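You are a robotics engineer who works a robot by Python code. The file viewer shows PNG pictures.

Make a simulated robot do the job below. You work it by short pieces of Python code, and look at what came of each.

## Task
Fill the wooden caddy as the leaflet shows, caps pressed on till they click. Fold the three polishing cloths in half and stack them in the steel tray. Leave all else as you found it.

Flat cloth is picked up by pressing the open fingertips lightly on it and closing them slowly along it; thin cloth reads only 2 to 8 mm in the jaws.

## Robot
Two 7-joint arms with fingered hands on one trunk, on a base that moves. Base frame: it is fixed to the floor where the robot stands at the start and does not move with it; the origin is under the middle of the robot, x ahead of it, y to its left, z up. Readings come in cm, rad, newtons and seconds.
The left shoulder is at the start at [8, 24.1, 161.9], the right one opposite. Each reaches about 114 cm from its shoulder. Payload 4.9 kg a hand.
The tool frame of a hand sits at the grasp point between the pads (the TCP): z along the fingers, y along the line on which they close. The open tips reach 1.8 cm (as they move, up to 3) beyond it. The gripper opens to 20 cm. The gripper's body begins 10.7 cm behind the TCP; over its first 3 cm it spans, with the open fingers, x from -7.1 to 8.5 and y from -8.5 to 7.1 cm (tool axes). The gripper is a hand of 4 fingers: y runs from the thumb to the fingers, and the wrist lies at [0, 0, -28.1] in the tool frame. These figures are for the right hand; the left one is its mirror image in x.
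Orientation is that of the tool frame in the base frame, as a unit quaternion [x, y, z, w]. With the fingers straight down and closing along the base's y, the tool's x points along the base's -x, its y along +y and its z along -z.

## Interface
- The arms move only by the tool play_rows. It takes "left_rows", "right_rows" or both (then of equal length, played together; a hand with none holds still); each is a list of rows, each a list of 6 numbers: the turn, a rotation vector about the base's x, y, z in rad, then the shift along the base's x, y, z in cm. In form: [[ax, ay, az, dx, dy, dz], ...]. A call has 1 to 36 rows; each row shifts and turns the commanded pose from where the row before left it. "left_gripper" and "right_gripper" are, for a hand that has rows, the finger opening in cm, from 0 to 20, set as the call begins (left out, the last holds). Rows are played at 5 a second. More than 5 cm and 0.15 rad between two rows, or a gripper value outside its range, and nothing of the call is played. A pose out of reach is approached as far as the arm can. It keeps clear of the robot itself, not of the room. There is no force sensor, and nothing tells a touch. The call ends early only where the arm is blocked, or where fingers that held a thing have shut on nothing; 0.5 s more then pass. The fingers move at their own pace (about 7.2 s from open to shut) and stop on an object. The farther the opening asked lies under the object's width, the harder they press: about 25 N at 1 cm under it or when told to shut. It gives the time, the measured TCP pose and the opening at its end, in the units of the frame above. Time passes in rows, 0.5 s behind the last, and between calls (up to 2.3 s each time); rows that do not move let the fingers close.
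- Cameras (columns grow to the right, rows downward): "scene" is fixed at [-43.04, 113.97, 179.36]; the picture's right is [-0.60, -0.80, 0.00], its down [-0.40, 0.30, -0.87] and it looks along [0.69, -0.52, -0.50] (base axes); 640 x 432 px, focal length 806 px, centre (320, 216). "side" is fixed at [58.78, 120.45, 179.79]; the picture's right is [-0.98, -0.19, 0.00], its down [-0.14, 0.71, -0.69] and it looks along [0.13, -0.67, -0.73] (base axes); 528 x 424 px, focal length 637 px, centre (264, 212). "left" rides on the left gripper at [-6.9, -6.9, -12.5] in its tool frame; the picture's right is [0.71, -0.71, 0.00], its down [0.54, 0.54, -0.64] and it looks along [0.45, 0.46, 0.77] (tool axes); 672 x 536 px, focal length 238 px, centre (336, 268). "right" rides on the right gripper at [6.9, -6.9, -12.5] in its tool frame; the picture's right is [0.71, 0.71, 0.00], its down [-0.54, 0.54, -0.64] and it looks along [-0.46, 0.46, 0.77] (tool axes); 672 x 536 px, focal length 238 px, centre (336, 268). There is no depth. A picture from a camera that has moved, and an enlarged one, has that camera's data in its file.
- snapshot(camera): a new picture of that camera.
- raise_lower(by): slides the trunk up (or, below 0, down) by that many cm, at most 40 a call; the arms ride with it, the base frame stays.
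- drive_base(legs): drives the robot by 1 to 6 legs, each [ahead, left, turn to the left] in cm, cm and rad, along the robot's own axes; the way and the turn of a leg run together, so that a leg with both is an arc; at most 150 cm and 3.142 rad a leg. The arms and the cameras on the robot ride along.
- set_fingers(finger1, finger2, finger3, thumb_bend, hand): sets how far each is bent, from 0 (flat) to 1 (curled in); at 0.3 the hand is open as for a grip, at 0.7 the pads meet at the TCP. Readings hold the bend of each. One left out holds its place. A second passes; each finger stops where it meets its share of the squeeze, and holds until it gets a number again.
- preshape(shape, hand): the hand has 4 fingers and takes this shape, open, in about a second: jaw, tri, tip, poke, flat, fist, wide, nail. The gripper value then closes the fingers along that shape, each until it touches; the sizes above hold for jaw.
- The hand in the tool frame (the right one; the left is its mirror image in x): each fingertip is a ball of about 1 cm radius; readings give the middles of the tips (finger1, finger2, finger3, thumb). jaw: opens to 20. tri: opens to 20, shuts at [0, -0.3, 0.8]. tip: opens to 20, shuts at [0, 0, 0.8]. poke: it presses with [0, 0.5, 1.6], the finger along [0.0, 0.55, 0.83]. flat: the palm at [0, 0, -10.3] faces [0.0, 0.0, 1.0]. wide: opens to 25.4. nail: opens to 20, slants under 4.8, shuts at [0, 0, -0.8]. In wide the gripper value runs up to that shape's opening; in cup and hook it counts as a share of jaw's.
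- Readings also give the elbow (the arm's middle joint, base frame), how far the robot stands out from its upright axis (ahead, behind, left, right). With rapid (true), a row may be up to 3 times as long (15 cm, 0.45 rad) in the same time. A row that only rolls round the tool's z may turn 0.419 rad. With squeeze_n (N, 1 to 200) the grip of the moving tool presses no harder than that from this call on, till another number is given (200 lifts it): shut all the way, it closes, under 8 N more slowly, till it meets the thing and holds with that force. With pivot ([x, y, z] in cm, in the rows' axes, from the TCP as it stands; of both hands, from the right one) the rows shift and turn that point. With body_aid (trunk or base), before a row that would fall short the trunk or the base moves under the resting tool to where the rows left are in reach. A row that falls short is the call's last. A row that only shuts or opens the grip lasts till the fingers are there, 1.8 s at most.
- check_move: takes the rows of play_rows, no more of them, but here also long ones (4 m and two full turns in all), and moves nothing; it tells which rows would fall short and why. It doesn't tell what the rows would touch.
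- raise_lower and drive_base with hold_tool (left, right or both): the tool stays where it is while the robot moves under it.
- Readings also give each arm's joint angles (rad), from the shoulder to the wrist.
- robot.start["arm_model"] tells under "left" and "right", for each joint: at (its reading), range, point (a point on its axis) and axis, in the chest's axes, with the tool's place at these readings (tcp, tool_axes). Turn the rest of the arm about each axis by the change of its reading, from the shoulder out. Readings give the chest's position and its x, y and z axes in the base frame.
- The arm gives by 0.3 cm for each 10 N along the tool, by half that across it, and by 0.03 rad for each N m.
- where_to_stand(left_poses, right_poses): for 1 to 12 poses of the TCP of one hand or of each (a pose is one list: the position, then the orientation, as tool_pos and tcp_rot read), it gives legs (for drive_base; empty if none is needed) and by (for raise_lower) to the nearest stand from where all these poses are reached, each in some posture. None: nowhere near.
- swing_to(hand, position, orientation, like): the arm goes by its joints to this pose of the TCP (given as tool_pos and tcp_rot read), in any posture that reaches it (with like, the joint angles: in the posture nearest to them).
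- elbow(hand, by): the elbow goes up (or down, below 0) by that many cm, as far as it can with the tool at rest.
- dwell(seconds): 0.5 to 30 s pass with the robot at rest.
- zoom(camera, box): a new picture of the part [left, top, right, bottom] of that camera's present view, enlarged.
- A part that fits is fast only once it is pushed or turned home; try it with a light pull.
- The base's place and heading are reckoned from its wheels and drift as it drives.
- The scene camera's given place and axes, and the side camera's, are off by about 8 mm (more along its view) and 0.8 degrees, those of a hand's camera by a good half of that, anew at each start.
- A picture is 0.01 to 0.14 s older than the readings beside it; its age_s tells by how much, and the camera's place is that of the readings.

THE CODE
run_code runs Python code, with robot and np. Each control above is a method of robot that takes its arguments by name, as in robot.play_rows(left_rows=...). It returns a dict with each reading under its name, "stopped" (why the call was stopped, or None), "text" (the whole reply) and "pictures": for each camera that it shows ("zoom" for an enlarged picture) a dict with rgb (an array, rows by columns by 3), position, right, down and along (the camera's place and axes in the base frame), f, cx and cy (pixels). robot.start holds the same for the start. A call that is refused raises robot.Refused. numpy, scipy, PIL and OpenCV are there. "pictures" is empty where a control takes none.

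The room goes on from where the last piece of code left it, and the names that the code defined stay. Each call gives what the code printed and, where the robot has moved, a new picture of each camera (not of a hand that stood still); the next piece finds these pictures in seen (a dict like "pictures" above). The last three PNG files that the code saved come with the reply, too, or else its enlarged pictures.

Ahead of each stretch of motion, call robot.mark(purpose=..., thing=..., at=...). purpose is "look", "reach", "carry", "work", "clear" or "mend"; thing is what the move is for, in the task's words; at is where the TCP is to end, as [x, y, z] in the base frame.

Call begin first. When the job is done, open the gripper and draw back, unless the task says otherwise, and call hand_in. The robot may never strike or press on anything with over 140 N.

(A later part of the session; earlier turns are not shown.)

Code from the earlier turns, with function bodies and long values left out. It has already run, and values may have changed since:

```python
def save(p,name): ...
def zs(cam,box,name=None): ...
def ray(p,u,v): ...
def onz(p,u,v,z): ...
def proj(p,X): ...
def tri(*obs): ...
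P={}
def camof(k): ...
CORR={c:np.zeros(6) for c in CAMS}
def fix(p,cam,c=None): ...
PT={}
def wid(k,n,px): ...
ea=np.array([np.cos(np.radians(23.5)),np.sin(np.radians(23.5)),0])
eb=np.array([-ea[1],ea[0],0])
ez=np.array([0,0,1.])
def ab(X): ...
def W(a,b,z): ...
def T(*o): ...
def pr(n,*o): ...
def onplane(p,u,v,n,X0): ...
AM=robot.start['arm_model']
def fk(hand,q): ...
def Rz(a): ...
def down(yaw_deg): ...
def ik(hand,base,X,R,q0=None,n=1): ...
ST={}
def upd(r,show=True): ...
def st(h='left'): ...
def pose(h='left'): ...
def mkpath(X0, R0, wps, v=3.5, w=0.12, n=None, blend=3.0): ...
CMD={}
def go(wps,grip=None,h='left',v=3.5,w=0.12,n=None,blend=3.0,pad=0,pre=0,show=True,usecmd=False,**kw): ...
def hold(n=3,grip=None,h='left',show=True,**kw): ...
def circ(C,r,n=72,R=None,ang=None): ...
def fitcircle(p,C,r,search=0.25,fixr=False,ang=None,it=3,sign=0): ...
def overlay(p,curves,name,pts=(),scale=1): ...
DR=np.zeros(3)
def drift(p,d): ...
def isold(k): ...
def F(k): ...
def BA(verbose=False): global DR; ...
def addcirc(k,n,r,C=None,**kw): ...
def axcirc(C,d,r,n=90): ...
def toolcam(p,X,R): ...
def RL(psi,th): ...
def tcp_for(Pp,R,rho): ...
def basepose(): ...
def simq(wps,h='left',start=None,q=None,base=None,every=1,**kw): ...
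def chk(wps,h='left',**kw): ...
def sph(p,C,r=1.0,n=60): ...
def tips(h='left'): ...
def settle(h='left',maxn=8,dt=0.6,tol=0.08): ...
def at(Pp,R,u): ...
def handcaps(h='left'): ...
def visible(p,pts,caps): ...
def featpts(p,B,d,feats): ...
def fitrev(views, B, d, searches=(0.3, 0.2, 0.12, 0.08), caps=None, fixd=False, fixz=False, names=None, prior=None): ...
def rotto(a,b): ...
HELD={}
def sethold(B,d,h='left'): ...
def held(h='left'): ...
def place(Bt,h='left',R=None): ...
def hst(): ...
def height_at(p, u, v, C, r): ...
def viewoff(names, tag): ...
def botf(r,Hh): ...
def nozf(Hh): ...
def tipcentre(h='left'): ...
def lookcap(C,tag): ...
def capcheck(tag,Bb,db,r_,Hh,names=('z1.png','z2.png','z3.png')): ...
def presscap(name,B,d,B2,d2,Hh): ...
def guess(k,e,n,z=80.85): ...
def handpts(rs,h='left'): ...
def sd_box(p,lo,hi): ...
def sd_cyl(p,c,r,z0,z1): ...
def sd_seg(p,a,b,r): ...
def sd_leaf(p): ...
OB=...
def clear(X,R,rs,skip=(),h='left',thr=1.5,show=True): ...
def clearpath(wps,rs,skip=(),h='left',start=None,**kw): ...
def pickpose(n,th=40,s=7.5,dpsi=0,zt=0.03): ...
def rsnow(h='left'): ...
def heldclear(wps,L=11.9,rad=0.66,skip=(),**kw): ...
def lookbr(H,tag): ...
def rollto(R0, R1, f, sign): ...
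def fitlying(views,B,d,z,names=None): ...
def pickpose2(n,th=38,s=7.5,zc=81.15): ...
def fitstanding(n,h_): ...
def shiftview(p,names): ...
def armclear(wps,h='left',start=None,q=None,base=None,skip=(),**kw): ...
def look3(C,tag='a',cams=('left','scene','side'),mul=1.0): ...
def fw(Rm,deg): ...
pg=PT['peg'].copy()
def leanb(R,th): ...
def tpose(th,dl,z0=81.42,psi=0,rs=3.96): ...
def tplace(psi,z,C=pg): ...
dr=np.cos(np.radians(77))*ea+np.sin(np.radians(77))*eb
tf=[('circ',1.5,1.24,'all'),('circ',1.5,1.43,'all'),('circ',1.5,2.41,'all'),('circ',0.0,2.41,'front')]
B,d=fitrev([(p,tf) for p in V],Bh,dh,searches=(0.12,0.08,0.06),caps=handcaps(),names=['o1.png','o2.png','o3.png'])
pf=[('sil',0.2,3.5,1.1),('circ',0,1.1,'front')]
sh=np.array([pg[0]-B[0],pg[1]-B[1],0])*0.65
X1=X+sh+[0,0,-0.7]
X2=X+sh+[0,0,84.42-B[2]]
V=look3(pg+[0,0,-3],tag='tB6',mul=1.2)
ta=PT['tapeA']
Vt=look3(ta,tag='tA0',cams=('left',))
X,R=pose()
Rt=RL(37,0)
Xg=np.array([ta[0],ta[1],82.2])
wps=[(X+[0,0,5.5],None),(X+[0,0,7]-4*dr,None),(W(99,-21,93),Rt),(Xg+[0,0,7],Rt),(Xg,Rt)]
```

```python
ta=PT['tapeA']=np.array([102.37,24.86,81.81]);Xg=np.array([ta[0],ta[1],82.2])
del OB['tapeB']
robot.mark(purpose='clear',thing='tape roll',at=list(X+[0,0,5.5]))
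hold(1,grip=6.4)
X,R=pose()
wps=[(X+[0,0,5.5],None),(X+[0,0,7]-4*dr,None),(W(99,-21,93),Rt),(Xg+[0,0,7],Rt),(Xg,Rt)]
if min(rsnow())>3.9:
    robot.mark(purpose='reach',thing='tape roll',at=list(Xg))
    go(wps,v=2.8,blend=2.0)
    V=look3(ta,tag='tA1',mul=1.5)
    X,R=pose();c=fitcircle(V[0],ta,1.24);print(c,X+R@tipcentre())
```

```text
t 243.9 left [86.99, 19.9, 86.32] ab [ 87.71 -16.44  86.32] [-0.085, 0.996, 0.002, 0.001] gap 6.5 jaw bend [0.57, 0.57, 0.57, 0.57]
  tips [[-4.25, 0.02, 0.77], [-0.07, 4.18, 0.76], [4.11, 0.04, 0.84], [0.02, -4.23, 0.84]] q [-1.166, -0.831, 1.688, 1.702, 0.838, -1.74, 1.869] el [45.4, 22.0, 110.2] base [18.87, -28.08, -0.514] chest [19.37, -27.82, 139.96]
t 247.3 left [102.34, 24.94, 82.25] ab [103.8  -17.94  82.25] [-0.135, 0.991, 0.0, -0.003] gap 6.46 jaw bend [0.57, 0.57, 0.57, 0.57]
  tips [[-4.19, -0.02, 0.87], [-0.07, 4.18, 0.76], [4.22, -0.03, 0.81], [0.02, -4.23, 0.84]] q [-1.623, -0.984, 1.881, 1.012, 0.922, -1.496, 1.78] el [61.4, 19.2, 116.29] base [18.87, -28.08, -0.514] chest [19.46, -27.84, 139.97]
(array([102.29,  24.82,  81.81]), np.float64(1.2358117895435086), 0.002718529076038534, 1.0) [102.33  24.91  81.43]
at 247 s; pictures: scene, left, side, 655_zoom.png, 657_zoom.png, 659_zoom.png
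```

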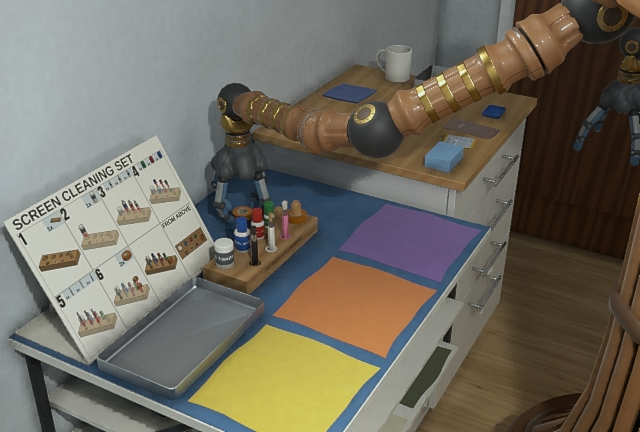

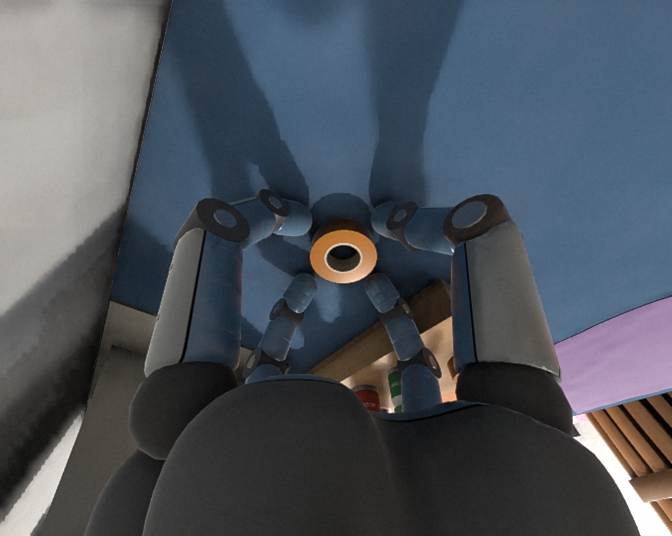

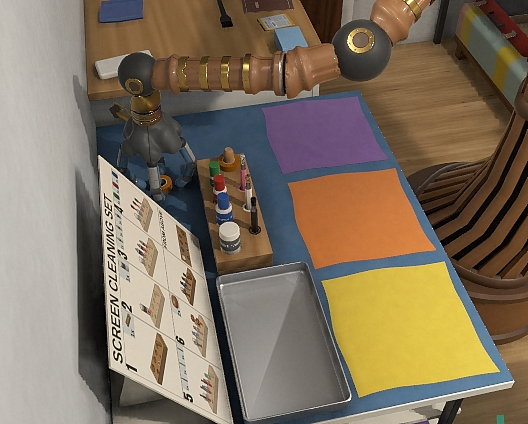

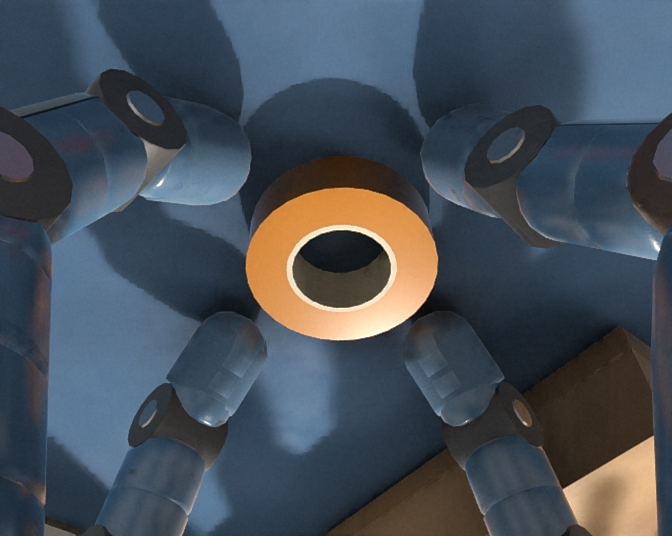

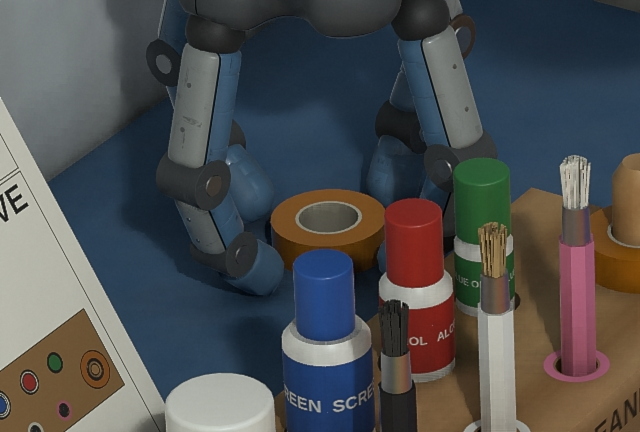

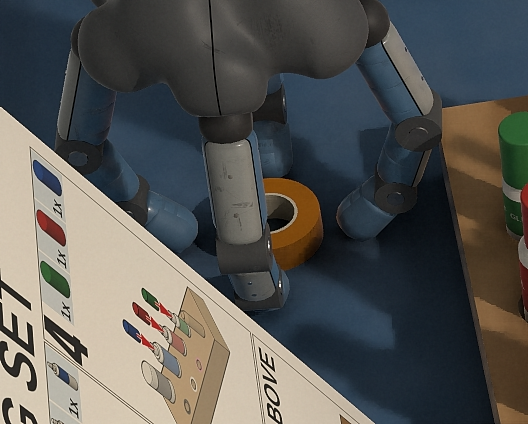

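```python
robot.mark(purpose='work',thing='tape roll',at=list(pose()[0]))
hold(1,grip=0,squeeze_n=15)
V=look3(ta,tag='tA2',cams=('left',))
c=fitcircle(V[0],ta,1.24,search=0.25);print(c)
sethold(c[0]-[0,0,1.5],np.array([0,0,1.]));print(HELD)
rs=rsnow();X,R=pose()
for psi in (35,36,37,38,39): print(psi,clear(*tplace(psi,85.85),np.array(rs)+0.4,skip=('tapeA','peg'),show=False))
Xe,Re=tplace(37.3,89.6)
wps=[(X+[0,0,9],None),(W(97,-22,93),None),(Xe-4*dr+[0,0,1.5],Re),(Xe,Re)]
clearpath(wps,rs,skip=('tapeA',),v=2.8,blend=2.5);chk(wps)
```

```text
t 249.4 left [102.29, 24.85, 82.18] ab [103.71 -18.    82.18] [-0.135, 0.991, 0.0, -0.003] gap 4.6 jaw bend [0.62, 0.62, 0.62, 0.61]
  tips [[-2.95, 0.03, 0.71], [-0.02, 3.08, 0.68], [3.06, 0.04, 0.67], [-0.01, -3.04, 0.69]] q [-1.621, -0.983, 1.88, 1.019, 0.92, -1.496, 1.784] el [61.3, 19.2, 116.2] base [18.87, -28.08, -0.514] chest [19.47, -27.83, 139.96]
(array([102.19,  24.91,  81.81]), np.float64(1.2469198829859955), 0.0034659194286238426, 1.0)
{'B': array([0.07, 0.08, 1.87]), 'd': array([ 0.01,  0.  , -1.  ])}
35 {'green': (0.32, 1), 'in_pink': (1.2, 2)}
36 {'green': (0.41, 1), 'in_pink': (1.08, 2)}
37 {'green': (0.51, 1), 'in_pink': (0.95, 2)}
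38 {'green': (0.61, 1), 'in_pink': (0.82, 2)}
39 {'green': (0.71, 1), 'in_pink': (0.7, 2)}
clearance 14 rows {'table': (0.34, 0, 0), 'caddy': (1.41, 1, 0), 'peg': (1.33, 0, 12), 'green': (1.73, 0, 13), 'in_pink': (1.65, 3, 13)}
every row is in reach
left fingertips at the last pose, as now bent (base frame): [[90.8, 20.0, 90.8], [87.1, 22.1, 90.8], [85.0, 18.3, 90.8], [88.8, 16.3, 90.8]]
at 249 s; pictures: scene, left, side, 663_zoom.png
```

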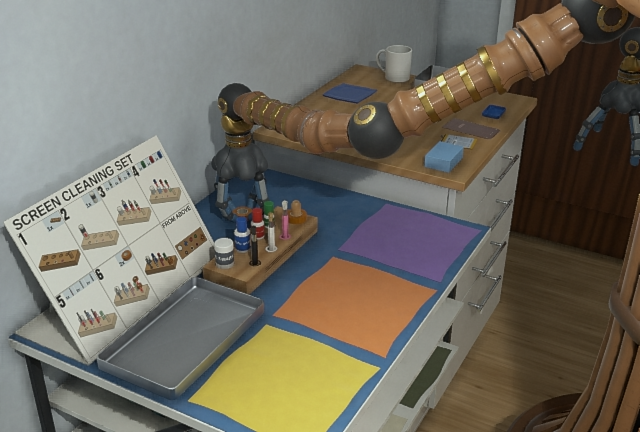

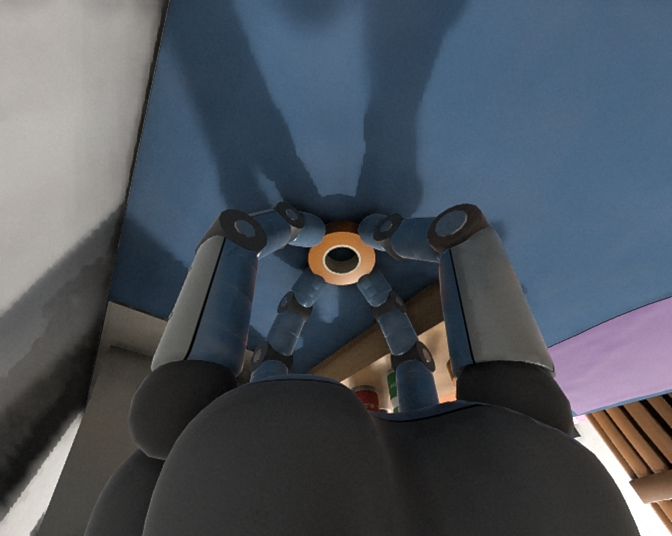

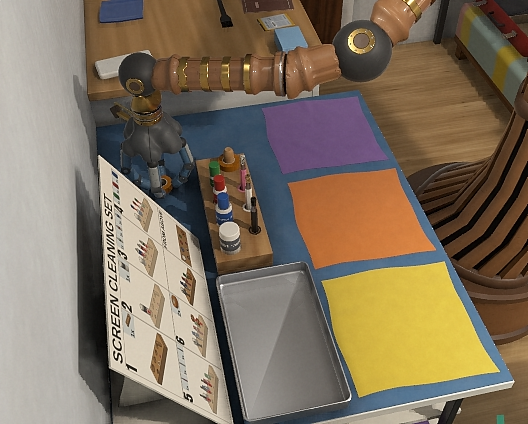

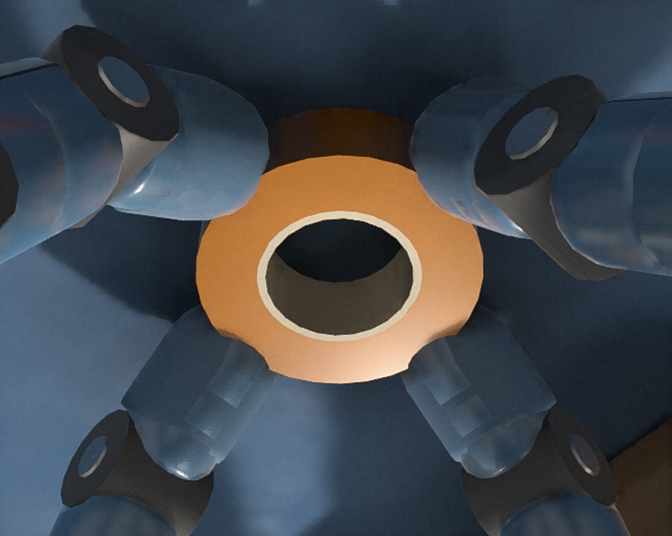

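```python
Xe,Re=tplace(39,89.6)
wps=[(X+[0,0,9],None),(W(97,-22,93),None),(Xe-4*dr+[0,0,1.5],Re),(Xe,Re)]
robot.mark(purpose='carry',thing='tape roll',at=list(Xe))
go(wps,v=2.8,blend=2.5)
V=look3(pg+[0,0,0],tag='tA5',mul=1.1)
B,d=fitrev([(p,tf) for p in V],*held(),searches=(0.15,0.08,0.06),caps=handcaps(),names=['o1.png','o2.png','o3.png']);print(B-pg)
```

```text
t 252.6 left [87.93, 19.27, 91.46] ab [ 88.32 -17.39  91.46] [-0.153, 0.988, -0.003, -0.002] gap 4.6 jaw bend [0.62, 0.62, 0.62, 0.61]
  tips [[-2.95, 0.03, 0.71], [-0.02, 3.08, 0.68], [2.95, 0.03, 0.63], [-0.01, -3.04, 0.69]] q [-1.216, -0.859, 1.777, 1.744, 0.885, -1.838, 2.035] el [47.1, 22.6, 111.4] base [18.87, -28.08, -0.514] chest [19.38, -27.82, 139.93]
B [87.87 19.31 89.64] ab [ 88.28 -17.33  89.64] axis(ab) deg [-0.86 -0.4 ] [(141, 0.017), (112, 0.015), (31, 0.022)]
[0.06 0.03 0.61]
at 253 s; pictures: scene, left, side, o1.png, o2.png, o3.png
```

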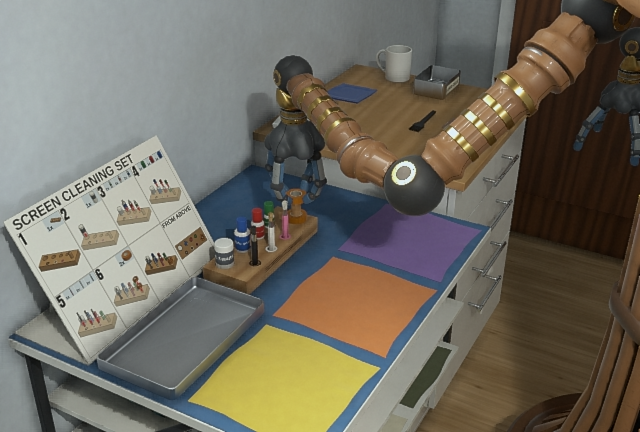

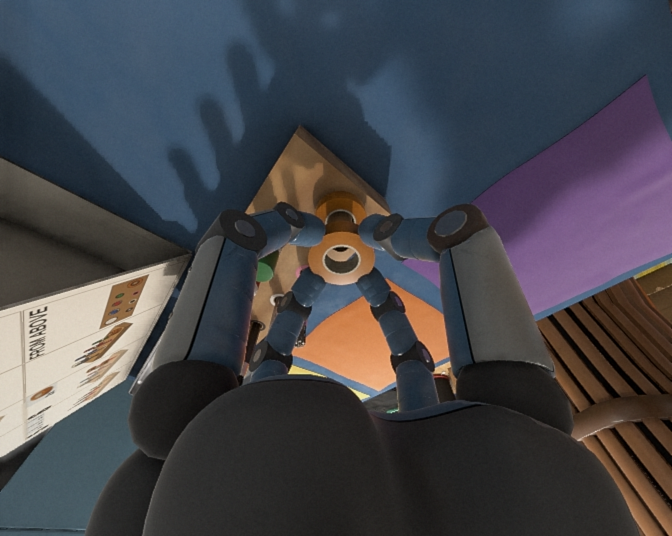

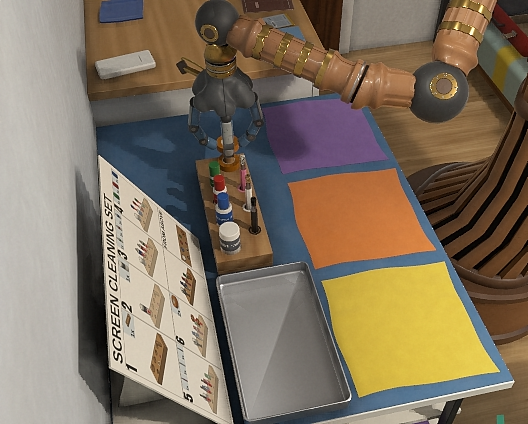

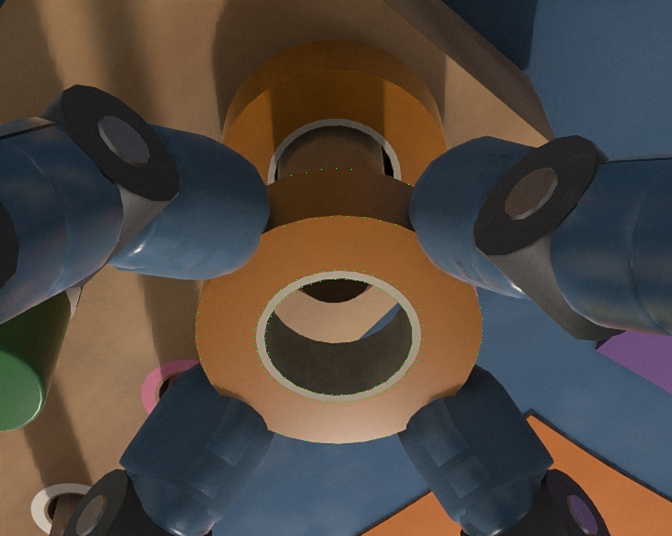

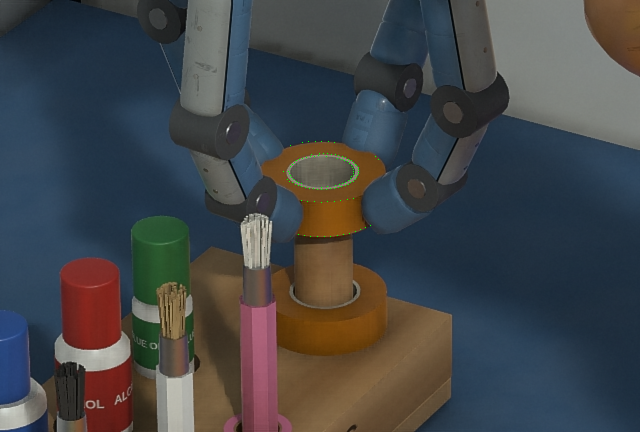

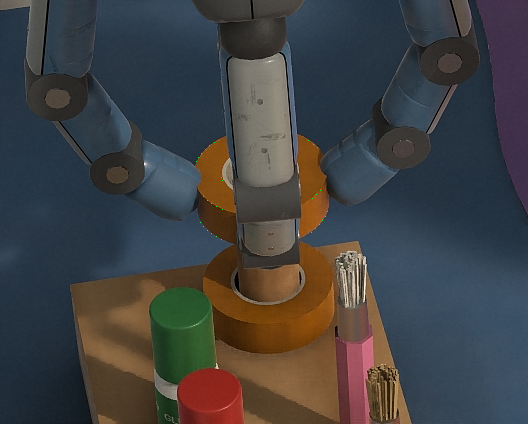

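```python
X,R=pose()
X2=X+[0,0,85.88-B[2]]
clearpath([(X2,None)],rsnow(),skip=('tapeA',))
robot.mark(purpose='carry',thing='tape roll',at=list(X2))
go([(X2,None)],v=0.9)
V=look3(pg+[0,0,-2],tag='tA6',mul=1.2)
sethold(B+(pose()[0]-X),d)
B2,d2=fitrev([(p,tf) for p in V],*held(),searches=(0.15,0.08,0.06),caps=handcaps())
```

```text
clearance 3 rows {'peg': (0.75, 0, 1), 'green': (0.7, 1, 2), 'in_pink': (0.73, 2, 2), 'caddy': (1.56, 0, 2)}
t 254.5 left [87.98, 19.24, 87.72] ab [ 88.35 -17.44  87.72] [-0.153, 0.988, -0.001, -0.001] gap 4.6 jaw bend [0.62, 0.62, 0.62, 0.61]
  tips [[-2.95, 0.03, 0.71], [-0.02, 3.08, 0.68], [2.95, 0.03, 0.63], [-0.01, -3.04, 0.69]] q [-1.204, -0.827, 1.737, 1.702, 0.84, -1.777, 2.009] el [46.6, 21.7, 110.2] base [18.87, -28.08, -0.514] chest [19.38, -27.82, 139.93]
B [87.92 19.29 85.91] ab [ 88.32 -17.37  85.91] axis(ab) deg [-0.47 -0.52] [(110, 0.019), (99, 0.017), (26, 0.021)]
at 254 s; pictures: scene, left, side, 676_zoom.png, 678_zoom.png, 680_zoom.png
```

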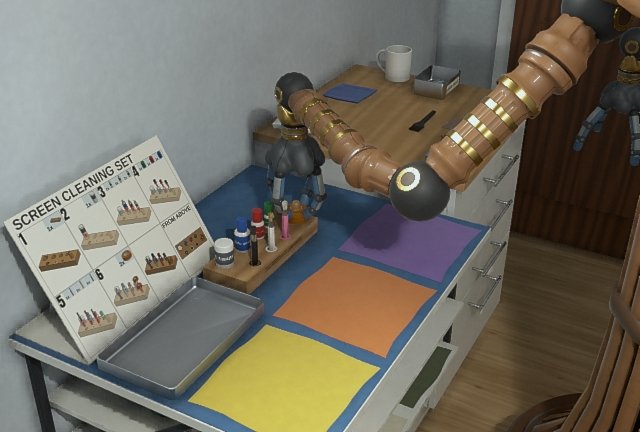

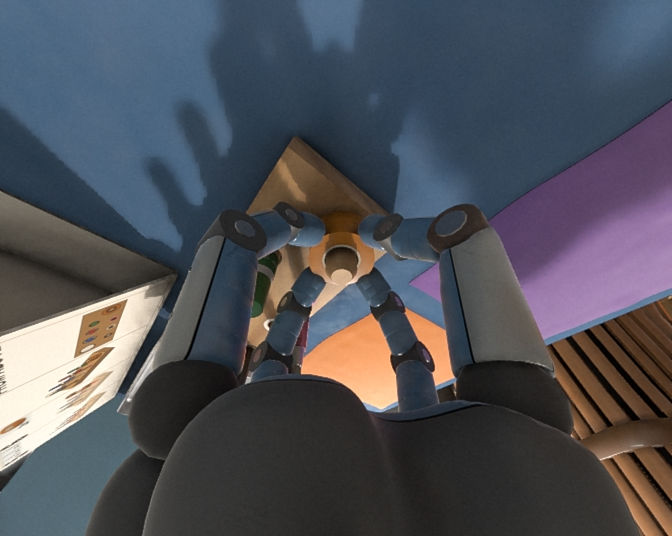

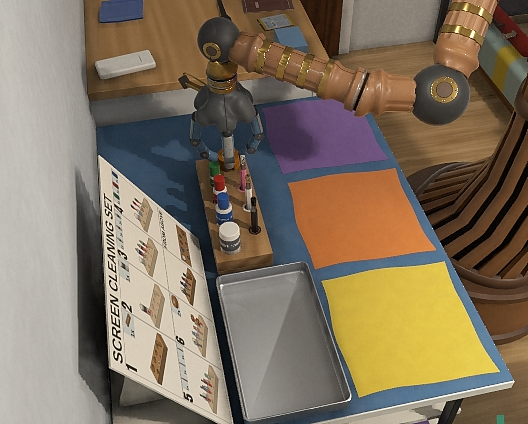

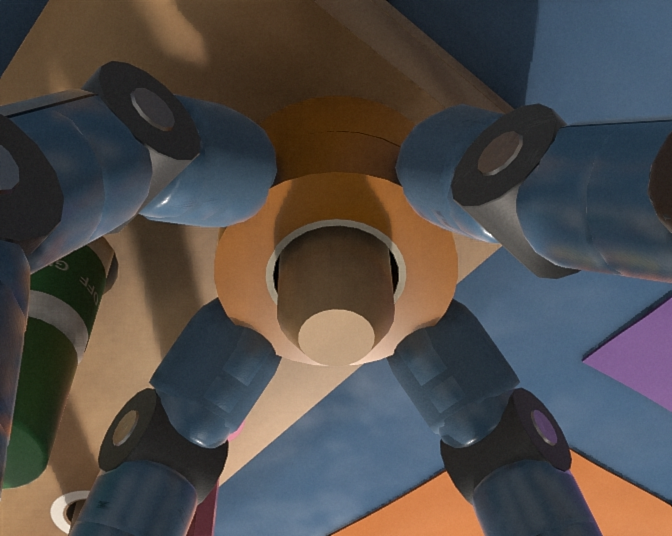

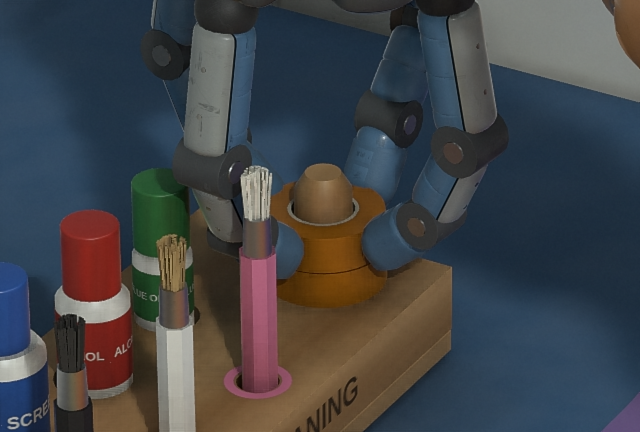

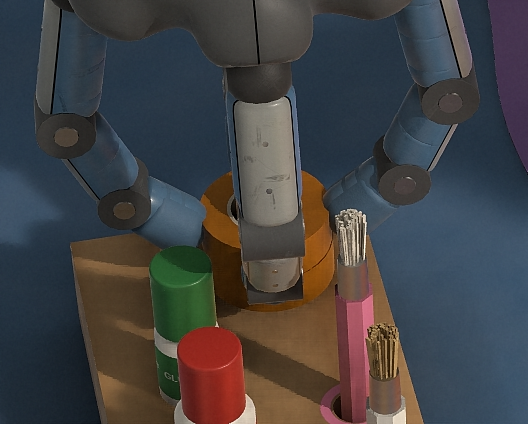

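```python
for k in PT:
    if k[0] in 'POY' or k.startswith('T') or k.startswith('tr'): print(k,ab(PT[k]))
print(CORR,DR)
print(AM['left']['range'],AM['right']['range'])
st('right');print(pose('right'))
print([k for k in ST])
print(list(P.keys())[:60])
```

```text
PFR [ 75.68 -40.63  80.41]
PNR [ 50.47 -39.68  80.45]
PFL [ 76.39 -15.67  80.49]
PNL [ 51.16 -14.68  80.51]
OFR [ 76.01 -12.62  80.49]
ONR [ 50.79 -11.59  80.47]
OFL [76.66 12.35 80.47]
ONL [51.47 13.3  80.46]
YFR [76.33 15.43 80.46]
YNR [51.1  16.49 80.44]
YFL [76.96 40.39 80.47]
YNL [51.79 41.29 80.46]
{'scene': array([-0.18,  0.14, -0.17, -0.  ,  0.01, -0.  ]), 'side': array([ 0.17, -0.18, -0.25,  0.  , -0.01,  0.01]), 'left': array([-0.23, -0.09, -1.08,  0.  , -0.01,  0.  ]), 'right': array([-0.02,  0.15,  0.03, -0.  ,  0.  , -0.  ])} [-0.05 -0.4  -0.01]
[[-1.8675, 1.8675], [-1.15192, 2.16421], [-2.56563, 2.56563], [0.03491, 2.56563], [-2.86234, 2.86234], [-2.00713, 2.00713], [-3.00197, 3.00197]] [[-1.8675, 1.8675], [-1.15192, 2.16421], [-2.56563, 2.56563], [0.03491, 2.56563], [-2.86234, 2.86234], [-2.00713, 2.00713], [-3.00197, 3.00197]]
t 254.5 right [66.82, -75.61, 84.84] ab [ 31.13 -95.98  84.84] [0.254, 0.967, 0.0, -0.001] gap 19.99 jaw bend [0.3, 0.3, 0.3, 0.3]
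  tips [[10.92, -0.07, 0.77], [-0.03, 10.91, 0.79], [-10.96, 0.03, 0.78], [0.0, -10.98, 0.77]] q [0.82, 0.862, -1.524, 1.695, 0.869, -1.686, -0.756] el [26.1, -84.9, 111.0] base [18.87, -28.08, -0.514] chest [19.38, -27.82, 139.93]
(array([ 66.82, -75.61,  84.84]), array([[-0.87,  0.49, -0.  ],
       [ 0.49,  0.87,  0.  ],
       [ 0.  , -0.  , -1.  ]]))
['stopped', 'time', 'left_tool_pos', 'left_tcp_rot', 'left_finger_gap', 'left_shape', 'left_bend', 'left_fingertips', 'left_joint angles', 'left_elbow', 'right_tool_pos', 'right_tcp_rot', 'right_finger_gap', 'right_shape', 'right_bend', 'right_fingertips', 'right_joint angles', 'right_elbow', 'trunk travel left (down, up)', 'robot x, y, heading', 'stands out', 'chest position', 'chest axes', "left joints allow a turn about the tool's z of"]
['sc_cad', 'si_cad', 'r_cad', 'l_cad', 'si_hand', 'sc_hand', 'sc_cl1', 'sc_cl2', 'si_cl2', 'si_cl1', 'r_cl', 'l_cl', 'l0', 'r0', 'sc0', 'si0', 'sc_a', 'si_a', 'r_a', 'sc_b', 'si_b', 'si_c', 'r_floor', 'l_floor', 'sc_floor', 'sc_leaf', 'si_leaf', 'r_chest', 'l1', 'l1f', 'l2', 'l2b', 'l3', 'sc_h2', 'l3b', 'sc_j', 'si_j', 'l3f', 'sc_h3', 'sc_h4', 'si_h4', 'l4', 'sc_h5', 'l5', 'l6', 'sc_h6', 'l7', 'sc_h7', 'l8', 'si_h8', 'l9', 'sc_h9', 'l10', 'l11', 'sc_h11', 'si_h11', 'l11b', 'l12', 'sc_h12', 'si_h12']
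at 254 s; pictures: none, as the robot has not moved
```

```python
P['siY']=zs('side',[300,240,528,424],'o1.png')
P['siT']=zs('side',[180,245,400,424],'o2.png')
save(P['l0'],'o3.png');print(P['l0']['position'],P['l0']['along'])
print(ST['stands out'],ST['trunk travel left (down, up)'])
```

```text
[ 69.29  29.35 118.24] [-0.46  0.46 -0.76]
[77.0, 30.0, 82.0, 55.0] [-41.7, 42.3]
at 254 s; pictures: o1.png, o2.png, o3.png
```

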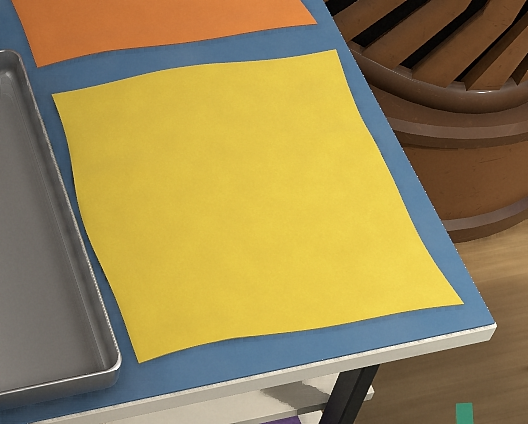

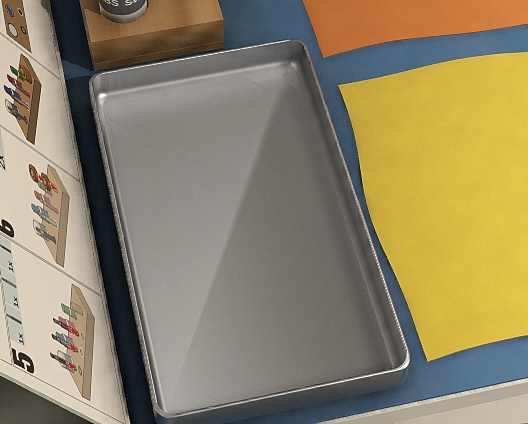

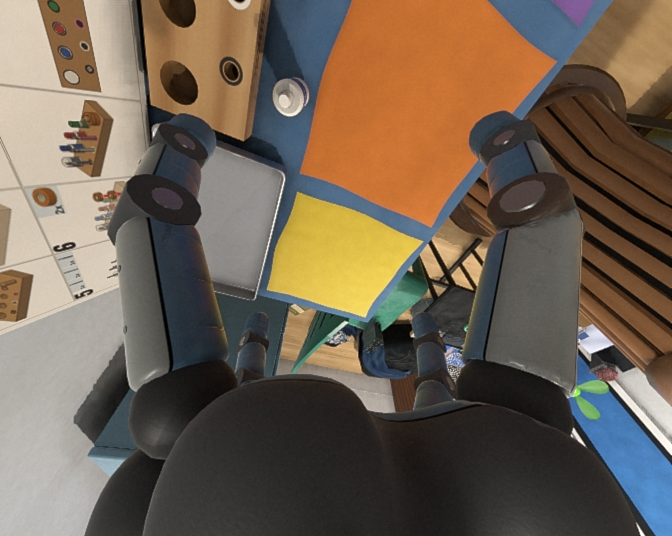

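```python
def CR(h,psi,lean,back):
    # diagonal fingers; camera direction cam=psi (deg from +a); wrist leans outward by lean, toward the robot by back
    sg=1 if h=='left' else -1
    cd=np.cos(np.radians(psi))*ea+np.sin(np.radians(psi))*eb;z=np.array([0,0,-1.])
    ct=np.array([-sg,-1,0])/np.sqrt(2);M=np.stack([ct,np.cross(ez,ct),ez],1)
    R=np.stack([cd,np.cross(z,cd),z],1)@M.T
    return fw(leanb(R,sg*lean),back)
print(ab(CR('left',0,20,0)[:,2]),ab(CR('right',0,20,20)[:,2]),ab(CR('right',0,0,0)@np.array([6.9,-6.9,0])),np.abs(CR('left',0,0,0)-RL(90,0)).max())
def seq(h,psi):
    sg=1 if h=='left' else -1
    o=[]
    for bc in (28.4,0.3,-27.7):
        o+=[(W(64,bc+sg*7,92),CR(h,psi,22,0)),(W(64,bc+sg*7,83),CR(h,psi,22,0)),(W(64,bc+sg*9,99),CR(h,psi,22,0)),(W(72,26.7+sg*9,99),CR(h,psi,22,0)),(W(97,26.7+sg*9,98),CR(h,psi,22,5)),(W(81,26.7+sg*9,84),CR(h,psi,22,35)),(W(76,26.7+sg*9,92),CR(h,psi,22,20))]
    return o
for zc in (140,150):
  for h,q0 in (('left',[-0.82,0.86,1.52,1.7,-0.87,-1.69,0.76]),('right',ST['right_joint angles'])):
    for psi in (0,180):
        base=(2,16,0.41,zc);s=seq(h,psi);q=np.array(q0);best=None
        for q7 in (-2,0,2):
            q[6]=q7;qq,e,el=ik(h,base,*s[0],q)
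            if e<0.05 and (best is None or abs(qq[6])<abs(best[6])): best=qq
        if best is None: print(zc,h,psi,'no');continue
        print(zc,h,psi,best);simq(s[1:],h=h,start=s[0],q=best,base=base,v=5,w=0.15)
```

```text
[ 0.   -0.34 -0.94] [ 0.32  0.34 -0.88] [ 9.76 -0.    0.  ] 2.220446049250313e-16
140 left 0 [-0.86  1.27  1.89  2.02 -1.03 -1.79  1.12]
87 rows; min [-1.44  1.17  1.68  1.03 -1.28 -1.87  0.81] max [-0.38  1.64  2.11  2.05 -0.37 -1.07  2.18] end [-0.75  1.41  2.    1.91 -0.83 -1.52  0.96] err 0.00 elbow z 121 [ 42.53  30.37 131.22]
140 left 180 [-0.91  1.08  1.78  2.02 -0.88 -1.96 -1.9 ]
87 rows; min [-1.46  1.03  1.61  1.03 -1.23 -1.96 -2.28] max [-0.39  1.58  2.06  2.05 -0.32 -1.12 -0.93] end [-0.78  1.35  1.95  1.91 -0.78 -1.58 -2.14] err 0.00 elbow z 116 [ 41.7   29.52 128.71]
140 right 0 [ 0.58  1.13 -1.76  1.91  1.18 -1.18 -2.57]
85 rows; min [ 0.32  1.06 -2.52  1.21  0.48 -1.24 -2.95] max [ 1.15  2.09 -1.58  2.15  1.6  -0.2  -2.39] end [ 0.58  1.33 -1.92  1.85  0.94 -0.87 -2.5 ] err 11.55 elbow z 117 [ 62.33  -6.24 128.32]
140 right 180 [ 0.44  0.45 -1.08  1.91  0.72 -1.79  0.15]
85 rows; min [ 0.13  0.3  -1.38  0.94  0.31 -1.96 -0.82] max [ 1.46  1.09 -0.82  2.07  1.23 -1.1   0.21] end [ 0.62  0.61 -1.31  1.85  0.63 -1.44  0.04] err 0.00 elbow z 98 [ 46.09  -4.24 104.18]
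150 left 0 [-0.82  1.2   2.04  1.87 -0.93 -1.63  1.12]
87 rows; min [-1.34  1.07  1.76  0.86 -1.24 -1.72  0.74] max [-0.31  1.59  2.25  1.94 -0.29 -0.89  2.17] end [-0.69  1.32  2.13  1.76 -0.73 -1.39  0.91] err 0.00 elbow z 127 [ 41.98  32.98 136.78]
150 left 180 [-0.99  0.77  1.76  1.87 -0.51 -1.96 -1.65]
87 rows; min [-1.44  0.73  1.52  0.86 -1.03 -1.96 -2.2 ] max [-0.33  1.4   2.04  1.94 -0.12 -1.03 -0.88] end [-0.8   1.12  1.97  1.76 -0.57 -1.54 -2.05] err 0.00 elbow z 116 [ 38.03  29.99 129.23]
150 right 0 [ 0.55  1.1  -1.92  1.77  1.13 -0.98 -2.61]
85 rows; min [ 0.26  1.02 -2.52  1.12  0.37 -1.05 -2.95] max [ 1.16  1.86 -1.74  2.01  1.7  -0.23 -2.41] end [ 0.56  1.2  -2.01  1.7   0.82 -0.77 -2.53] err 10.52 elbow z 125 [ 60.32  -4.96 132.31]
150 right 180 [ 0.52  0.34 -1.16  1.77  0.62 -1.63 -0.  ]
85 rows; min [ 0.08  0.09 -1.21  0.75  0.29 -1.96 -1.1 ] max [ 1.38  1.   -0.86  1.96  1.04 -0.94  0.05] end [ 0.56  0.37 -1.14  1.7   0.46 -1.34 -0.2 ] err 0.00 elbow z 106 [ 37.45  -1.54 109.08]
at 254 s; pictures: none, as the robot has not moved
```

```python
for zc in (140,150,154):
    h='left'
    for psi in (0,):
        base=(2,16,0.41,zc);s=seq(h,psi);q=np.array([-0.82,-0.86,1.52,1.7,0.87,-1.69,1.5])
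        qq,e,el=ik(h,base,*s[0],q);print(zc,qq,e,el)
        simq(s[1:],h=h,start=s[0],q=qq,base=base,v=5,w=0.15)
X,R=pose();Xw=W(68,24,102);Rw=CR('left',0,10,0)
wl=[(X+[0,0,4.5],None),(X+[0,0,9],None),(W(77,-8,102),RL(50,0)),(Xw,Rw)]
(Xs,Rs),q=armclear(wl);chk(wl);clearpath(wl,[4.0]*4,skip=('tapeA',))
def legpath(b,legs,n=12):
    out=[];x,y,hh=b[:3]
    for ah,le,tu in legs:
        for i in range(n):
            hm=hh+tu/n/2;x+=(ah*np.cos(hm)-le*np.sin(hm))/n;y+=(ah*np.sin(hm)+le*np.cos(hm))/n;hh+=tu/n;out.append((x,y,hh))
    return np.array(out)
legs=[[-24,4.5,0],[-0.5,28,0.92]]
L=legpath(basepose(),legs);print(L[::2],L[-1])
print('cushion',min(np.hypot(L[:,0]-35,np.maximum(3-L[:,1],0))))
for b in L[::2]:
    q,e,el=ik('left',(*b,152),Xs,Rs,q);print(q,round(e,2),el)
```

```text
140 [-1.82 -0.63  1.63  2.04  1.04 -1.76  2.95] 1.036704801560058 [ -0.16  68.41 104.05]
87 rows; min [-1.82 -0.93 -1.07  1.03 -1.01 -1.96  1.08] max [ 1.04  1.3   1.9   2.14  1.27 -1.05  2.95] end [-0.85  1.12  1.79  1.91 -0.61 -1.74  1.2 ] err 20.40 elbow z 95 [ 37.78  28.14 119.91]
150 [-1.78 -0.4   1.65  1.87  0.8  -1.77  2.71] 9.016693832295233e-05 [  0.67  59.73 108.98]
87 rows; min [-1.82 -0.71 -0.83  0.86 -0.01 -1.96  2.08] max [ 0.75  0.87  1.68  1.95  1.07 -0.93  2.95] end [ 0.7   0.18 -0.62  1.76  0.51 -1.58  2.3 ] err 19.69 elbow z 105 [  7.27  50.66 106.67]
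154 [-1.75 -0.35  1.63  1.8   0.74 -1.71  2.63] 9.202067921483805e-05 [  0.52  57.74 112.15]
87 rows; min [-1.82 -0.64 -0.53  0.76  0.02 -1.96  1.98] max [ 0.41  0.83  1.7   1.88  1.   -0.86  2.95] end [ 0.36  0.14 -0.23  1.68  0.46 -1.53  2.2 ] err 19.57 elbow z 109 [  7.98  47.93 110.31]
19 rows; min [-1.23 -1.06  1.73  1.57  0.85 -1.96  2.01] max [-0.55 -0.84  1.92  2.07  1.21 -1.79  2.25] end [-0.55 -1.06  1.92  1.57  1.21 -1.92  2.14] err 0.00 elbow [ 22.15  25.51 119.19] forearm {}
every row is in reach
left fingertips at the last pose, as now bent (base frame): [[53.9, 51.8, 101.0], [50.0, 50.1, 101.0], [51.7, 46.3, 101.7], [55.6, 47.9, 101.7]]
clearance 19 rows {'caddy': (1.97, 0, 0), 'peg': (1.76, 0, 0), 'green': (0.66, 1, 0), 'in_pink': (0.71, 2, 0)}
[[ 17.31 -26.77  -0.51]
 [ 14.2  -24.15  -0.51]
 [ 11.08 -21.53  -0.51]
 [  7.97 -18.91  -0.51]
 [  4.86 -16.29  -0.51]
 [  1.74 -13.67  -0.51]
 [  1.22 -10.27  -0.44]
 [  2.78  -5.88  -0.28]
 [  3.66  -1.3   -0.13]
 [  3.83   3.37   0.02]
 [  3.28   8.     0.18]
 [  2.04  12.49   0.33]] [ 1.16 14.65  0.41]
cushion 31.170162236387384
[-0.54 -0.94  1.81  1.5   1.08 -1.77  2.08] 0.0 [ 21.95  24.03 126.17]
[-0.56 -0.91  1.79  1.56  1.07 -1.78  2.15] 0.0 [ 19.9   26.33 125.2 ]
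[-0.59 -0.89  1.78  1.61  1.05 -1.79  2.23] 0.0 [ 18.07  28.73 124.33]
[-0.63 -0.87  1.78  1.65  1.04 -1.8   2.3 ] 0.0 [ 16.45  31.21 123.56]
[-0.67 -0.85  1.77  1.69  1.03 -1.8   2.38] 0.0 [ 15.04  33.75 122.9 ]
[-0.72 -0.83  1.77  1.71  1.02 -1.8   2.45] 0.0 [ 13.83  36.34 122.35]
[-0.81 -0.79  1.73  1.81  0.99 -1.82  2.55] 0.0 [ 12.63  39.98 120.94]
[-0.96 -0.73  1.66  1.94  0.95 -1.85  2.67] 0.0 [ 11.73  44.87 118.92]
[-1.16 -0.68  1.62  2.02  0.91 -1.88  2.8 ] 0.0 [ 11.4   49.95 117.33]
[-1.44 -0.64  1.62  2.04  0.87 -1.88  2.93] 0.0 [ 11.57  55.07 116.36]
[-1.8  -0.52  1.77  2.01  0.74 -1.96  2.95] 0.06 [ 12.62  55.88 113.58]
[-1.82 -0.44  1.6   2.08  0.65 -1.82  2.95] 6.04 [  4.76  57.44 111.58]
at 254 s; pictures: scene, side
```

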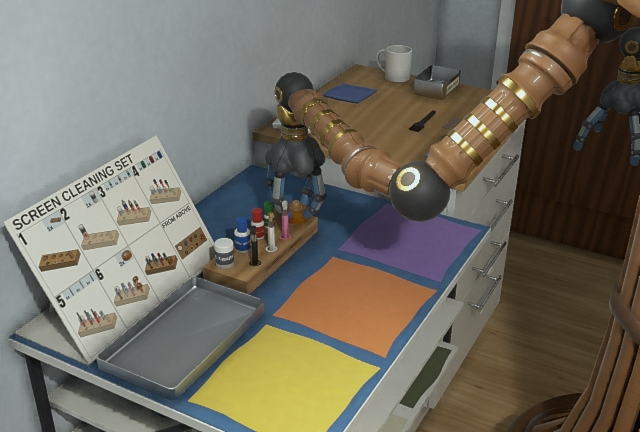

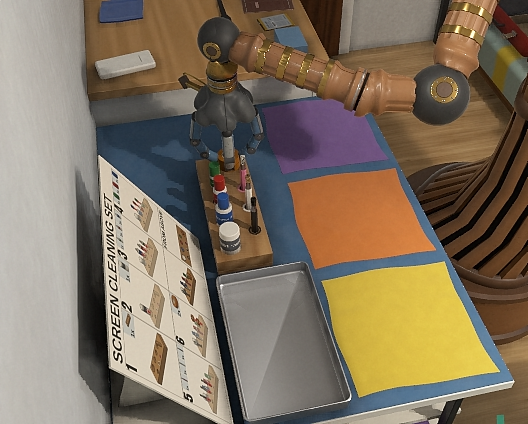

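```python
print(AM['left']['at'],AM['right']['at'],robot.start['left_elbow'],robot.start['right_elbow'],robot.start['left_tool_pos'])
for h in('left','right'): print(np.array(AM[h]['axis']).round(2).tolist())
rng=np.random.default_rng(0)
def postures(h,base,X,R,n=40):
    lo,hi=np.array(AM[h]['range']).T;out=[]
    for i in range(n):
        q,e,el=ik(h,base,X,R,rng.uniform(lo*0.8,hi*0.8))
        if e<0.02: out.append((min((q-lo).min(),(hi-q).min()),q,ab(el)))
    out.sort(key=lambda t:(round(t[2][1]/6),-t[0]));seen_=set()
    for m,q,el in out:
        k=(round(el[1]/6),round(el[2]/12),q[1]>0,q[5]>0)
        if k in seen_: continue
        seen_.add(k);print('  m %.2f'%m,q,el)
base=(2,16,0.41,150)
for X_,R_ in ((W(64,35,83),CR('left',180,22,0)),(W(64,-21,83),CR('left',180,22,0))):
    print(ab(X_));postures('left',base,X_,R_,60)
```

```text
[-0.74735, 0.81664, 1.54933, 1.74254, -0.82327, -1.70187, 0.63705] [0.82502, 0.86115, -1.52751, 1.70449, 0.86586, -1.68826, -0.75136] [34.8, 4.9, 131.4] [34.1, -46.3, 132.9] [62.31, 36.23, 105.73]
[[-0.0, 0.0, 1.0], [-0.68, -0.73, -0.0], [-0.54, 0.5, 0.68], [0.48, -0.48, 0.73], [-0.59, -0.8, -0.13], [0.8, -0.59, 0.01], [-0.01, 0.0, 1.0]]
[[0.0, -0.0, -1.0], [-0.73, -0.68, -0.0], [0.52, -0.56, -0.65], [0.41, -0.51, 0.76], [0.68, 0.73, 0.12], [0.73, -0.68, 0.01], [0.01, -0.0, -1.0]]
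[64. 35. 83.]
  m 0.27 [-0.64  1.29  2.3   1.69 -1.02 -1.3  -2.15] [ 52.33  15.49 135.17]
  m 0.25 [-0.98  0.77  1.88  1.69 -0.49 -1.75 -1.68] [ 36.71  15.31 117.03]
  m 0.08 [-0.46  1.45  2.49  1.69  1.96  1.08  0.88] [ 57.01  20.7  141.53]
  m 0.05 [-0.44  1.47  2.52  1.69  1.94  1.05  0.86] [ 57.57  21.67 142.36]
  m 0.14 [-1.1   0.32  1.55  1.69  0.03 -1.87 -1.19] [ 26.7   27.4  107.62]
  m 0.21 [ 0.08  0.05  0.08  1.69  0.38 -1.8  -0.87] [ 23.18  38.92 105.62]
  m 0.10 [-0.06  0.06  0.23  1.69 -2.77  1.8   2.27] [ 23.23  38.61 105.62]
  m 0.26 [ 1.19  0.12 -1.13  1.69  0.5  -1.75 -0.76] [ 22.7   43.11 105.83]
  m 0.23 [ 1.24  0.13 -1.2   1.69 -2.63  1.74  2.39] [ 22.66  43.78 105.9 ]
  m 0.05 [-1.82 -0.17  1.83  1.69 -2.59  1.72  2.43] [ 22.61  45.24 106.11]
  m 0.14 [-1.73 -0.38  1.54  1.69  0.76 -1.58 -0.53] [ 23.33  53.7  108.47]
  m 0.09 [-1.78 -0.59  1.38  1.69  0.93 -1.41 -0.38] [ 25.65  60.96 112.47]
  m 0.62 [ 1.25  0.85 -1.94  1.69  1.13 -1.16 -0.22] [ 30.66  67.87 119.53]
  m 0.13 [ 0.83  1.41 -2.43  1.69  1.6  -0.45 -0.02] [ 48.1   68.33 139.82]
  m 0.05 [-1.82 -0.69  1.31  1.69  1.01 -1.32 -0.31] [ 27.28  63.91 114.89]
  m 0.05 [ 1.22  0.91 -1.98  1.69 -1.98  1.1   2.95] [ 31.97  68.9  121.23]
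  m 0.55 [ 1.19  0.95 -2.01  1.69  1.2  -1.05 -0.17] [ 33.17  69.65 122.76]
  m 0.32 [ 0.99  1.24 -2.25  1.69  1.42 -0.7  -0.05] [ 41.9   71.05 133.13]
[ 64. -21.  83.]
  m 0.46 [-1.28  1.23  2.11  1.01  2.07  0.94  2.25] [ 31.76  -0.64 133.21]
  m 0.15 [-1.17  1.36  2.41  1.01 -1.33 -0.76 -0.99] [ 36.01  -0.51 137.99]
  m 0.09 [ 1.78 -1.02 -1.44  1.   -0.73 -1.13 -0.72] [ 28.29   1.99 126.07]
  m 0.05 [-1.12  1.4   2.52  1.01  1.71  0.7   2.14] [ 37.62  -0.05 139.3 ]
  m 0.05 [ 1.8  -1.1  -1.28  1.    2.28  1.06  2.35] [ 29.29   0.62 128.85]
  m 0.05 [-1.12  1.4   2.52  1.01 -1.43 -0.7  -1.  ] [ 37.61  -0.05 139.3 ]
  m 0.56 [-1.3   0.73  1.1   1.01 -0.28 -1.28 -0.43] [ 28.45   8.92 118.05]
  m 0.09 [ 1.78 -0.86 -1.73  1.   -0.5  -1.22 -0.57] [ 27.7    5.23 121.55]
  m 0.70 [-1.07  0.58  0.51  1.01  0.05 -1.31 -0.19] [ 31.7   14.93 114.69]
  m 0.74 [-0.71  0.55 -0.16  1.    0.35 -1.27  0.02] [ 36.45  20.13 114.03]
  m 0.73 [-0.75  0.54 -0.08  1.    0.32 -1.27 -0.01] [ 35.86  19.6  113.98]
  m 0.30 [-0.37  1.3  -2.27  1.01 -1.29  0.47 -2.62] [ 54.99  19.83 135.88]
  m 0.05 [-0.47  1.4  -2.52  1.01 -0.85  0.34 -2.81] [ 54.12  16.04 139.36]
  m 0.97 [-0.23  0.96 -1.59  1.    1.17 -0.87  0.48] [ 51.23  25.91 124.32]
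  m 0.42 [-0.32  1.24 -2.13  1.01 -1.47  0.56 -2.59] [ 54.92  21.71 133.57]
  m 0.17 [-0.3   0.72 -1.08  1.01 -2.33  1.09 -2.83] [ 45.23  25.43 117.93]
at 254 s; pictures: none, as the robot has not moved
```

```python
def rows2(wl,wr,usecmd=False,pre=0,pad=0,n=None,**kw):
    sl_=CMD['left'] if usecmd else pose('left');sr_=CMD['right'] if usecmd else pose('right')
    if n is None: n=max(len(mkpath(*sl_,wl,**kw)),len(mkpath(*sr_,wr,**kw)))
    z=[[0.]*6]
    return z*pre+mkpath(*sl_,wl,n=n,**kw)+z*pad,z*pre+mkpath(*sr_,wr,n=n,**kw)+z*pad
def chk2(wl,wr,**kw):
    a,b=rows2(wl,wr,**kw);print(len(a),'rows:',robot.check_move(left_rows=a[:36],right_rows=b[:36])['text'])
def go2(wl,wr,grip=None,squeeze_n=None,gl=None,gr=None,**kw):
    a,b=rows2(wl,wr,**kw);ex={}
    gl=grip if gl is None else gl;gr=grip if gr is None else gr
    if gl is not None: ex['left_gripper']=gl
    if gr is not None: ex['right_gripper']=gr
    if squeeze_n: ex['squeeze_n']=squeeze_n
    while a:
        r=upd(robot.play_rows(left_rows=a[:36],right_rows=b[:36],**ex));a=a[36:];b=b[36:]
        if r['stopped']: break
    for h,w_ in(('left',wl),('right',wr)):
        Rl=pose(h)[1]
        for X,R in w_: Rl=Rl if R is None else R
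        CMD[h]=(np.array(w_[-1][0],float),Rl);st(h)
    return r
GOAL=(1.2,15,0.41)
def ride(X,R,b0=None,b1=GOAL):
    # the pose now that becomes (X,R) once the base stands at b1
    b0=basepose() if b0 is None else b0;Rr=Rz(b0[2]-b1[2])
    return Rr@(np.array(X)-[b1[0],b1[1],0])+[b0[0],b0[1],0],Rr@R
X,R=pose()
wl=[(X+[0,0,4.6],None),(X+[0,0,7]-5*dr,None),(W(79,-32,100),RL(30,0))]
wr=[ride(W(64,11,90),CR('right',180,15,0))];print(ab(wr[0][0]))
chk2(wl,wr,v=2.5,blend=1.5);clearpath(wl,[4.1]*4,skip=('tapeA',),v=2.5,blend=1.5)
_,qs=armclear(wl)
b2=(*basepose()[:3],152)
Xr,Rr=ride(W(64,40,104),CR('left',0,15,0));print(ab(Xr))
qe,e,el=ik('left',b2,Xr,Rr,[-0.82,1.2,2.04,1.87,-0.93,-1.63,1.12]);print(qe,e,ab(el))
Rb=Rz(b2[2]);c0=np.array([b2[0],b2[1],b2[3]])+Rb@np.array([1.,0,0])
for f in np.linspace(0,1,9):
    x,Rm,pts=fk('left',qs+(qe-qs)*f);print(round(f,2),ab(Rb@x+c0),'el',ab(Rb@pts[3]+c0),'z',ab(Rb@Rm[:,2]))
def legs_to(pts,b=None):
    b=np.array(basepose()[:3] if b is None else b,float);out=[]
    for p in pts:
        tu=p[2]-b[2];dv=np.array(p[:2])-b[:2];k=1 if abs(tu)<1e-6 else (tu/2)/np.sin(tu/2)
        l=Rz(-(b[2]+tu/2))[:2,:2]@dv*k;out.append([round(float(l[0]),2),round(float(l[1]),2),round(float(tu),3)]);b=np.array(p,float)
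    return out
legs=legs_to([(0,-12.5,-0.514),(0.2,1.5,-0.05),GOAL]);L=legpath(basepose(),legs);print(legs,L[-1],'cushion',min(np.hypot(L[:,0]-35,np.maximum(3-L[:,1],0))))
```

```text
[ 38.59 -80.07  90.  ]
12 rows: every row is in reach
left fingertips at the last pose, as now bent (base frame): [[88.1, 2.6, 99.4], [84.7, 5.1, 99.4], [82.2, 1.7, 99.4], [85.6, -0.8, 99.4]]
right fingertips at the last pose, as now bent (base frame): [[64.3, -47.7, 91.3], [77.7, -55.2, 91.3], [70.4, -68.2, 87.3], [56.9, -60.7, 87.3]]
clearance 12 rows {'caddy': (1.85, 0, 0), 'peg': (1.86, 0, 0), 'green': (0.66, 1, 0), 'in_pink': (0.7, 2, 0)}
9 rows; min [-1.33 -0.95  1.69  1.7   0.85 -1.96  2.01] max [-1.21 -0.84  1.8   2.09  1.06 -1.79  2.37] end [-1.33 -0.95  1.69  2.09  1.06 -1.96  2.37] err 0.00 elbow [ 52.1   23.08 114.39] forearm {}
[ 61.73 -62.59 104.  ]
[-0.81  1.26  1.85  1.99 -1.1  -1.7   1.11] 8.617001859554598e-06 [ 27.67 -67.72 137.6 ]
0.0 [ 79.   -32.   112.07] el [ 56.98   0.39 126.46] z [-0. -0. -1.]
0.12 [ 79.32 -34.5  105.89] el [ 50.39  -4.71 117.44] z [ 0.06 -0.11 -0.99]
0.25 [ 78.69 -37.23 100.75] el [ 43.46 -12.34 111.03] z [ 0.12 -0.16 -0.98]
0.38 [ 77.05 -40.31  96.73] el [ 37.   -21.94 107.72] z [ 0.15 -0.18 -0.97]
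0.5 [ 74.46 -43.94  94.08] el [ 31.69 -32.7  107.75] z [ 0.15 -0.17 -0.97]
0.62 [ 71.18 -48.24  93.16] el [ 28.01 -43.66 111.12] z [ 0.1  -0.15 -0.98]
0.75 [ 67.63 -53.11  94.37] el [ 26.18 -53.77 117.57] z [ 0.02 -0.14 -0.99]
0.88 [ 64.32 -58.13  97.98] el [ 26.17 -62.07 126.63] z [-0.09 -0.14 -0.99]
1.0 [ 61.73 -62.59 104.  ] el [ 27.67 -67.72 137.6 ] z [-0.21 -0.16 -0.97]
[[-24.09, 4.29, 0.0], [-3.74, 13.62, 0.464], [3.43, 13.22, 0.46]] [ 1.2  15.    0.41] cushion 33.44174459451559
at 254 s; pictures: scene, side
```

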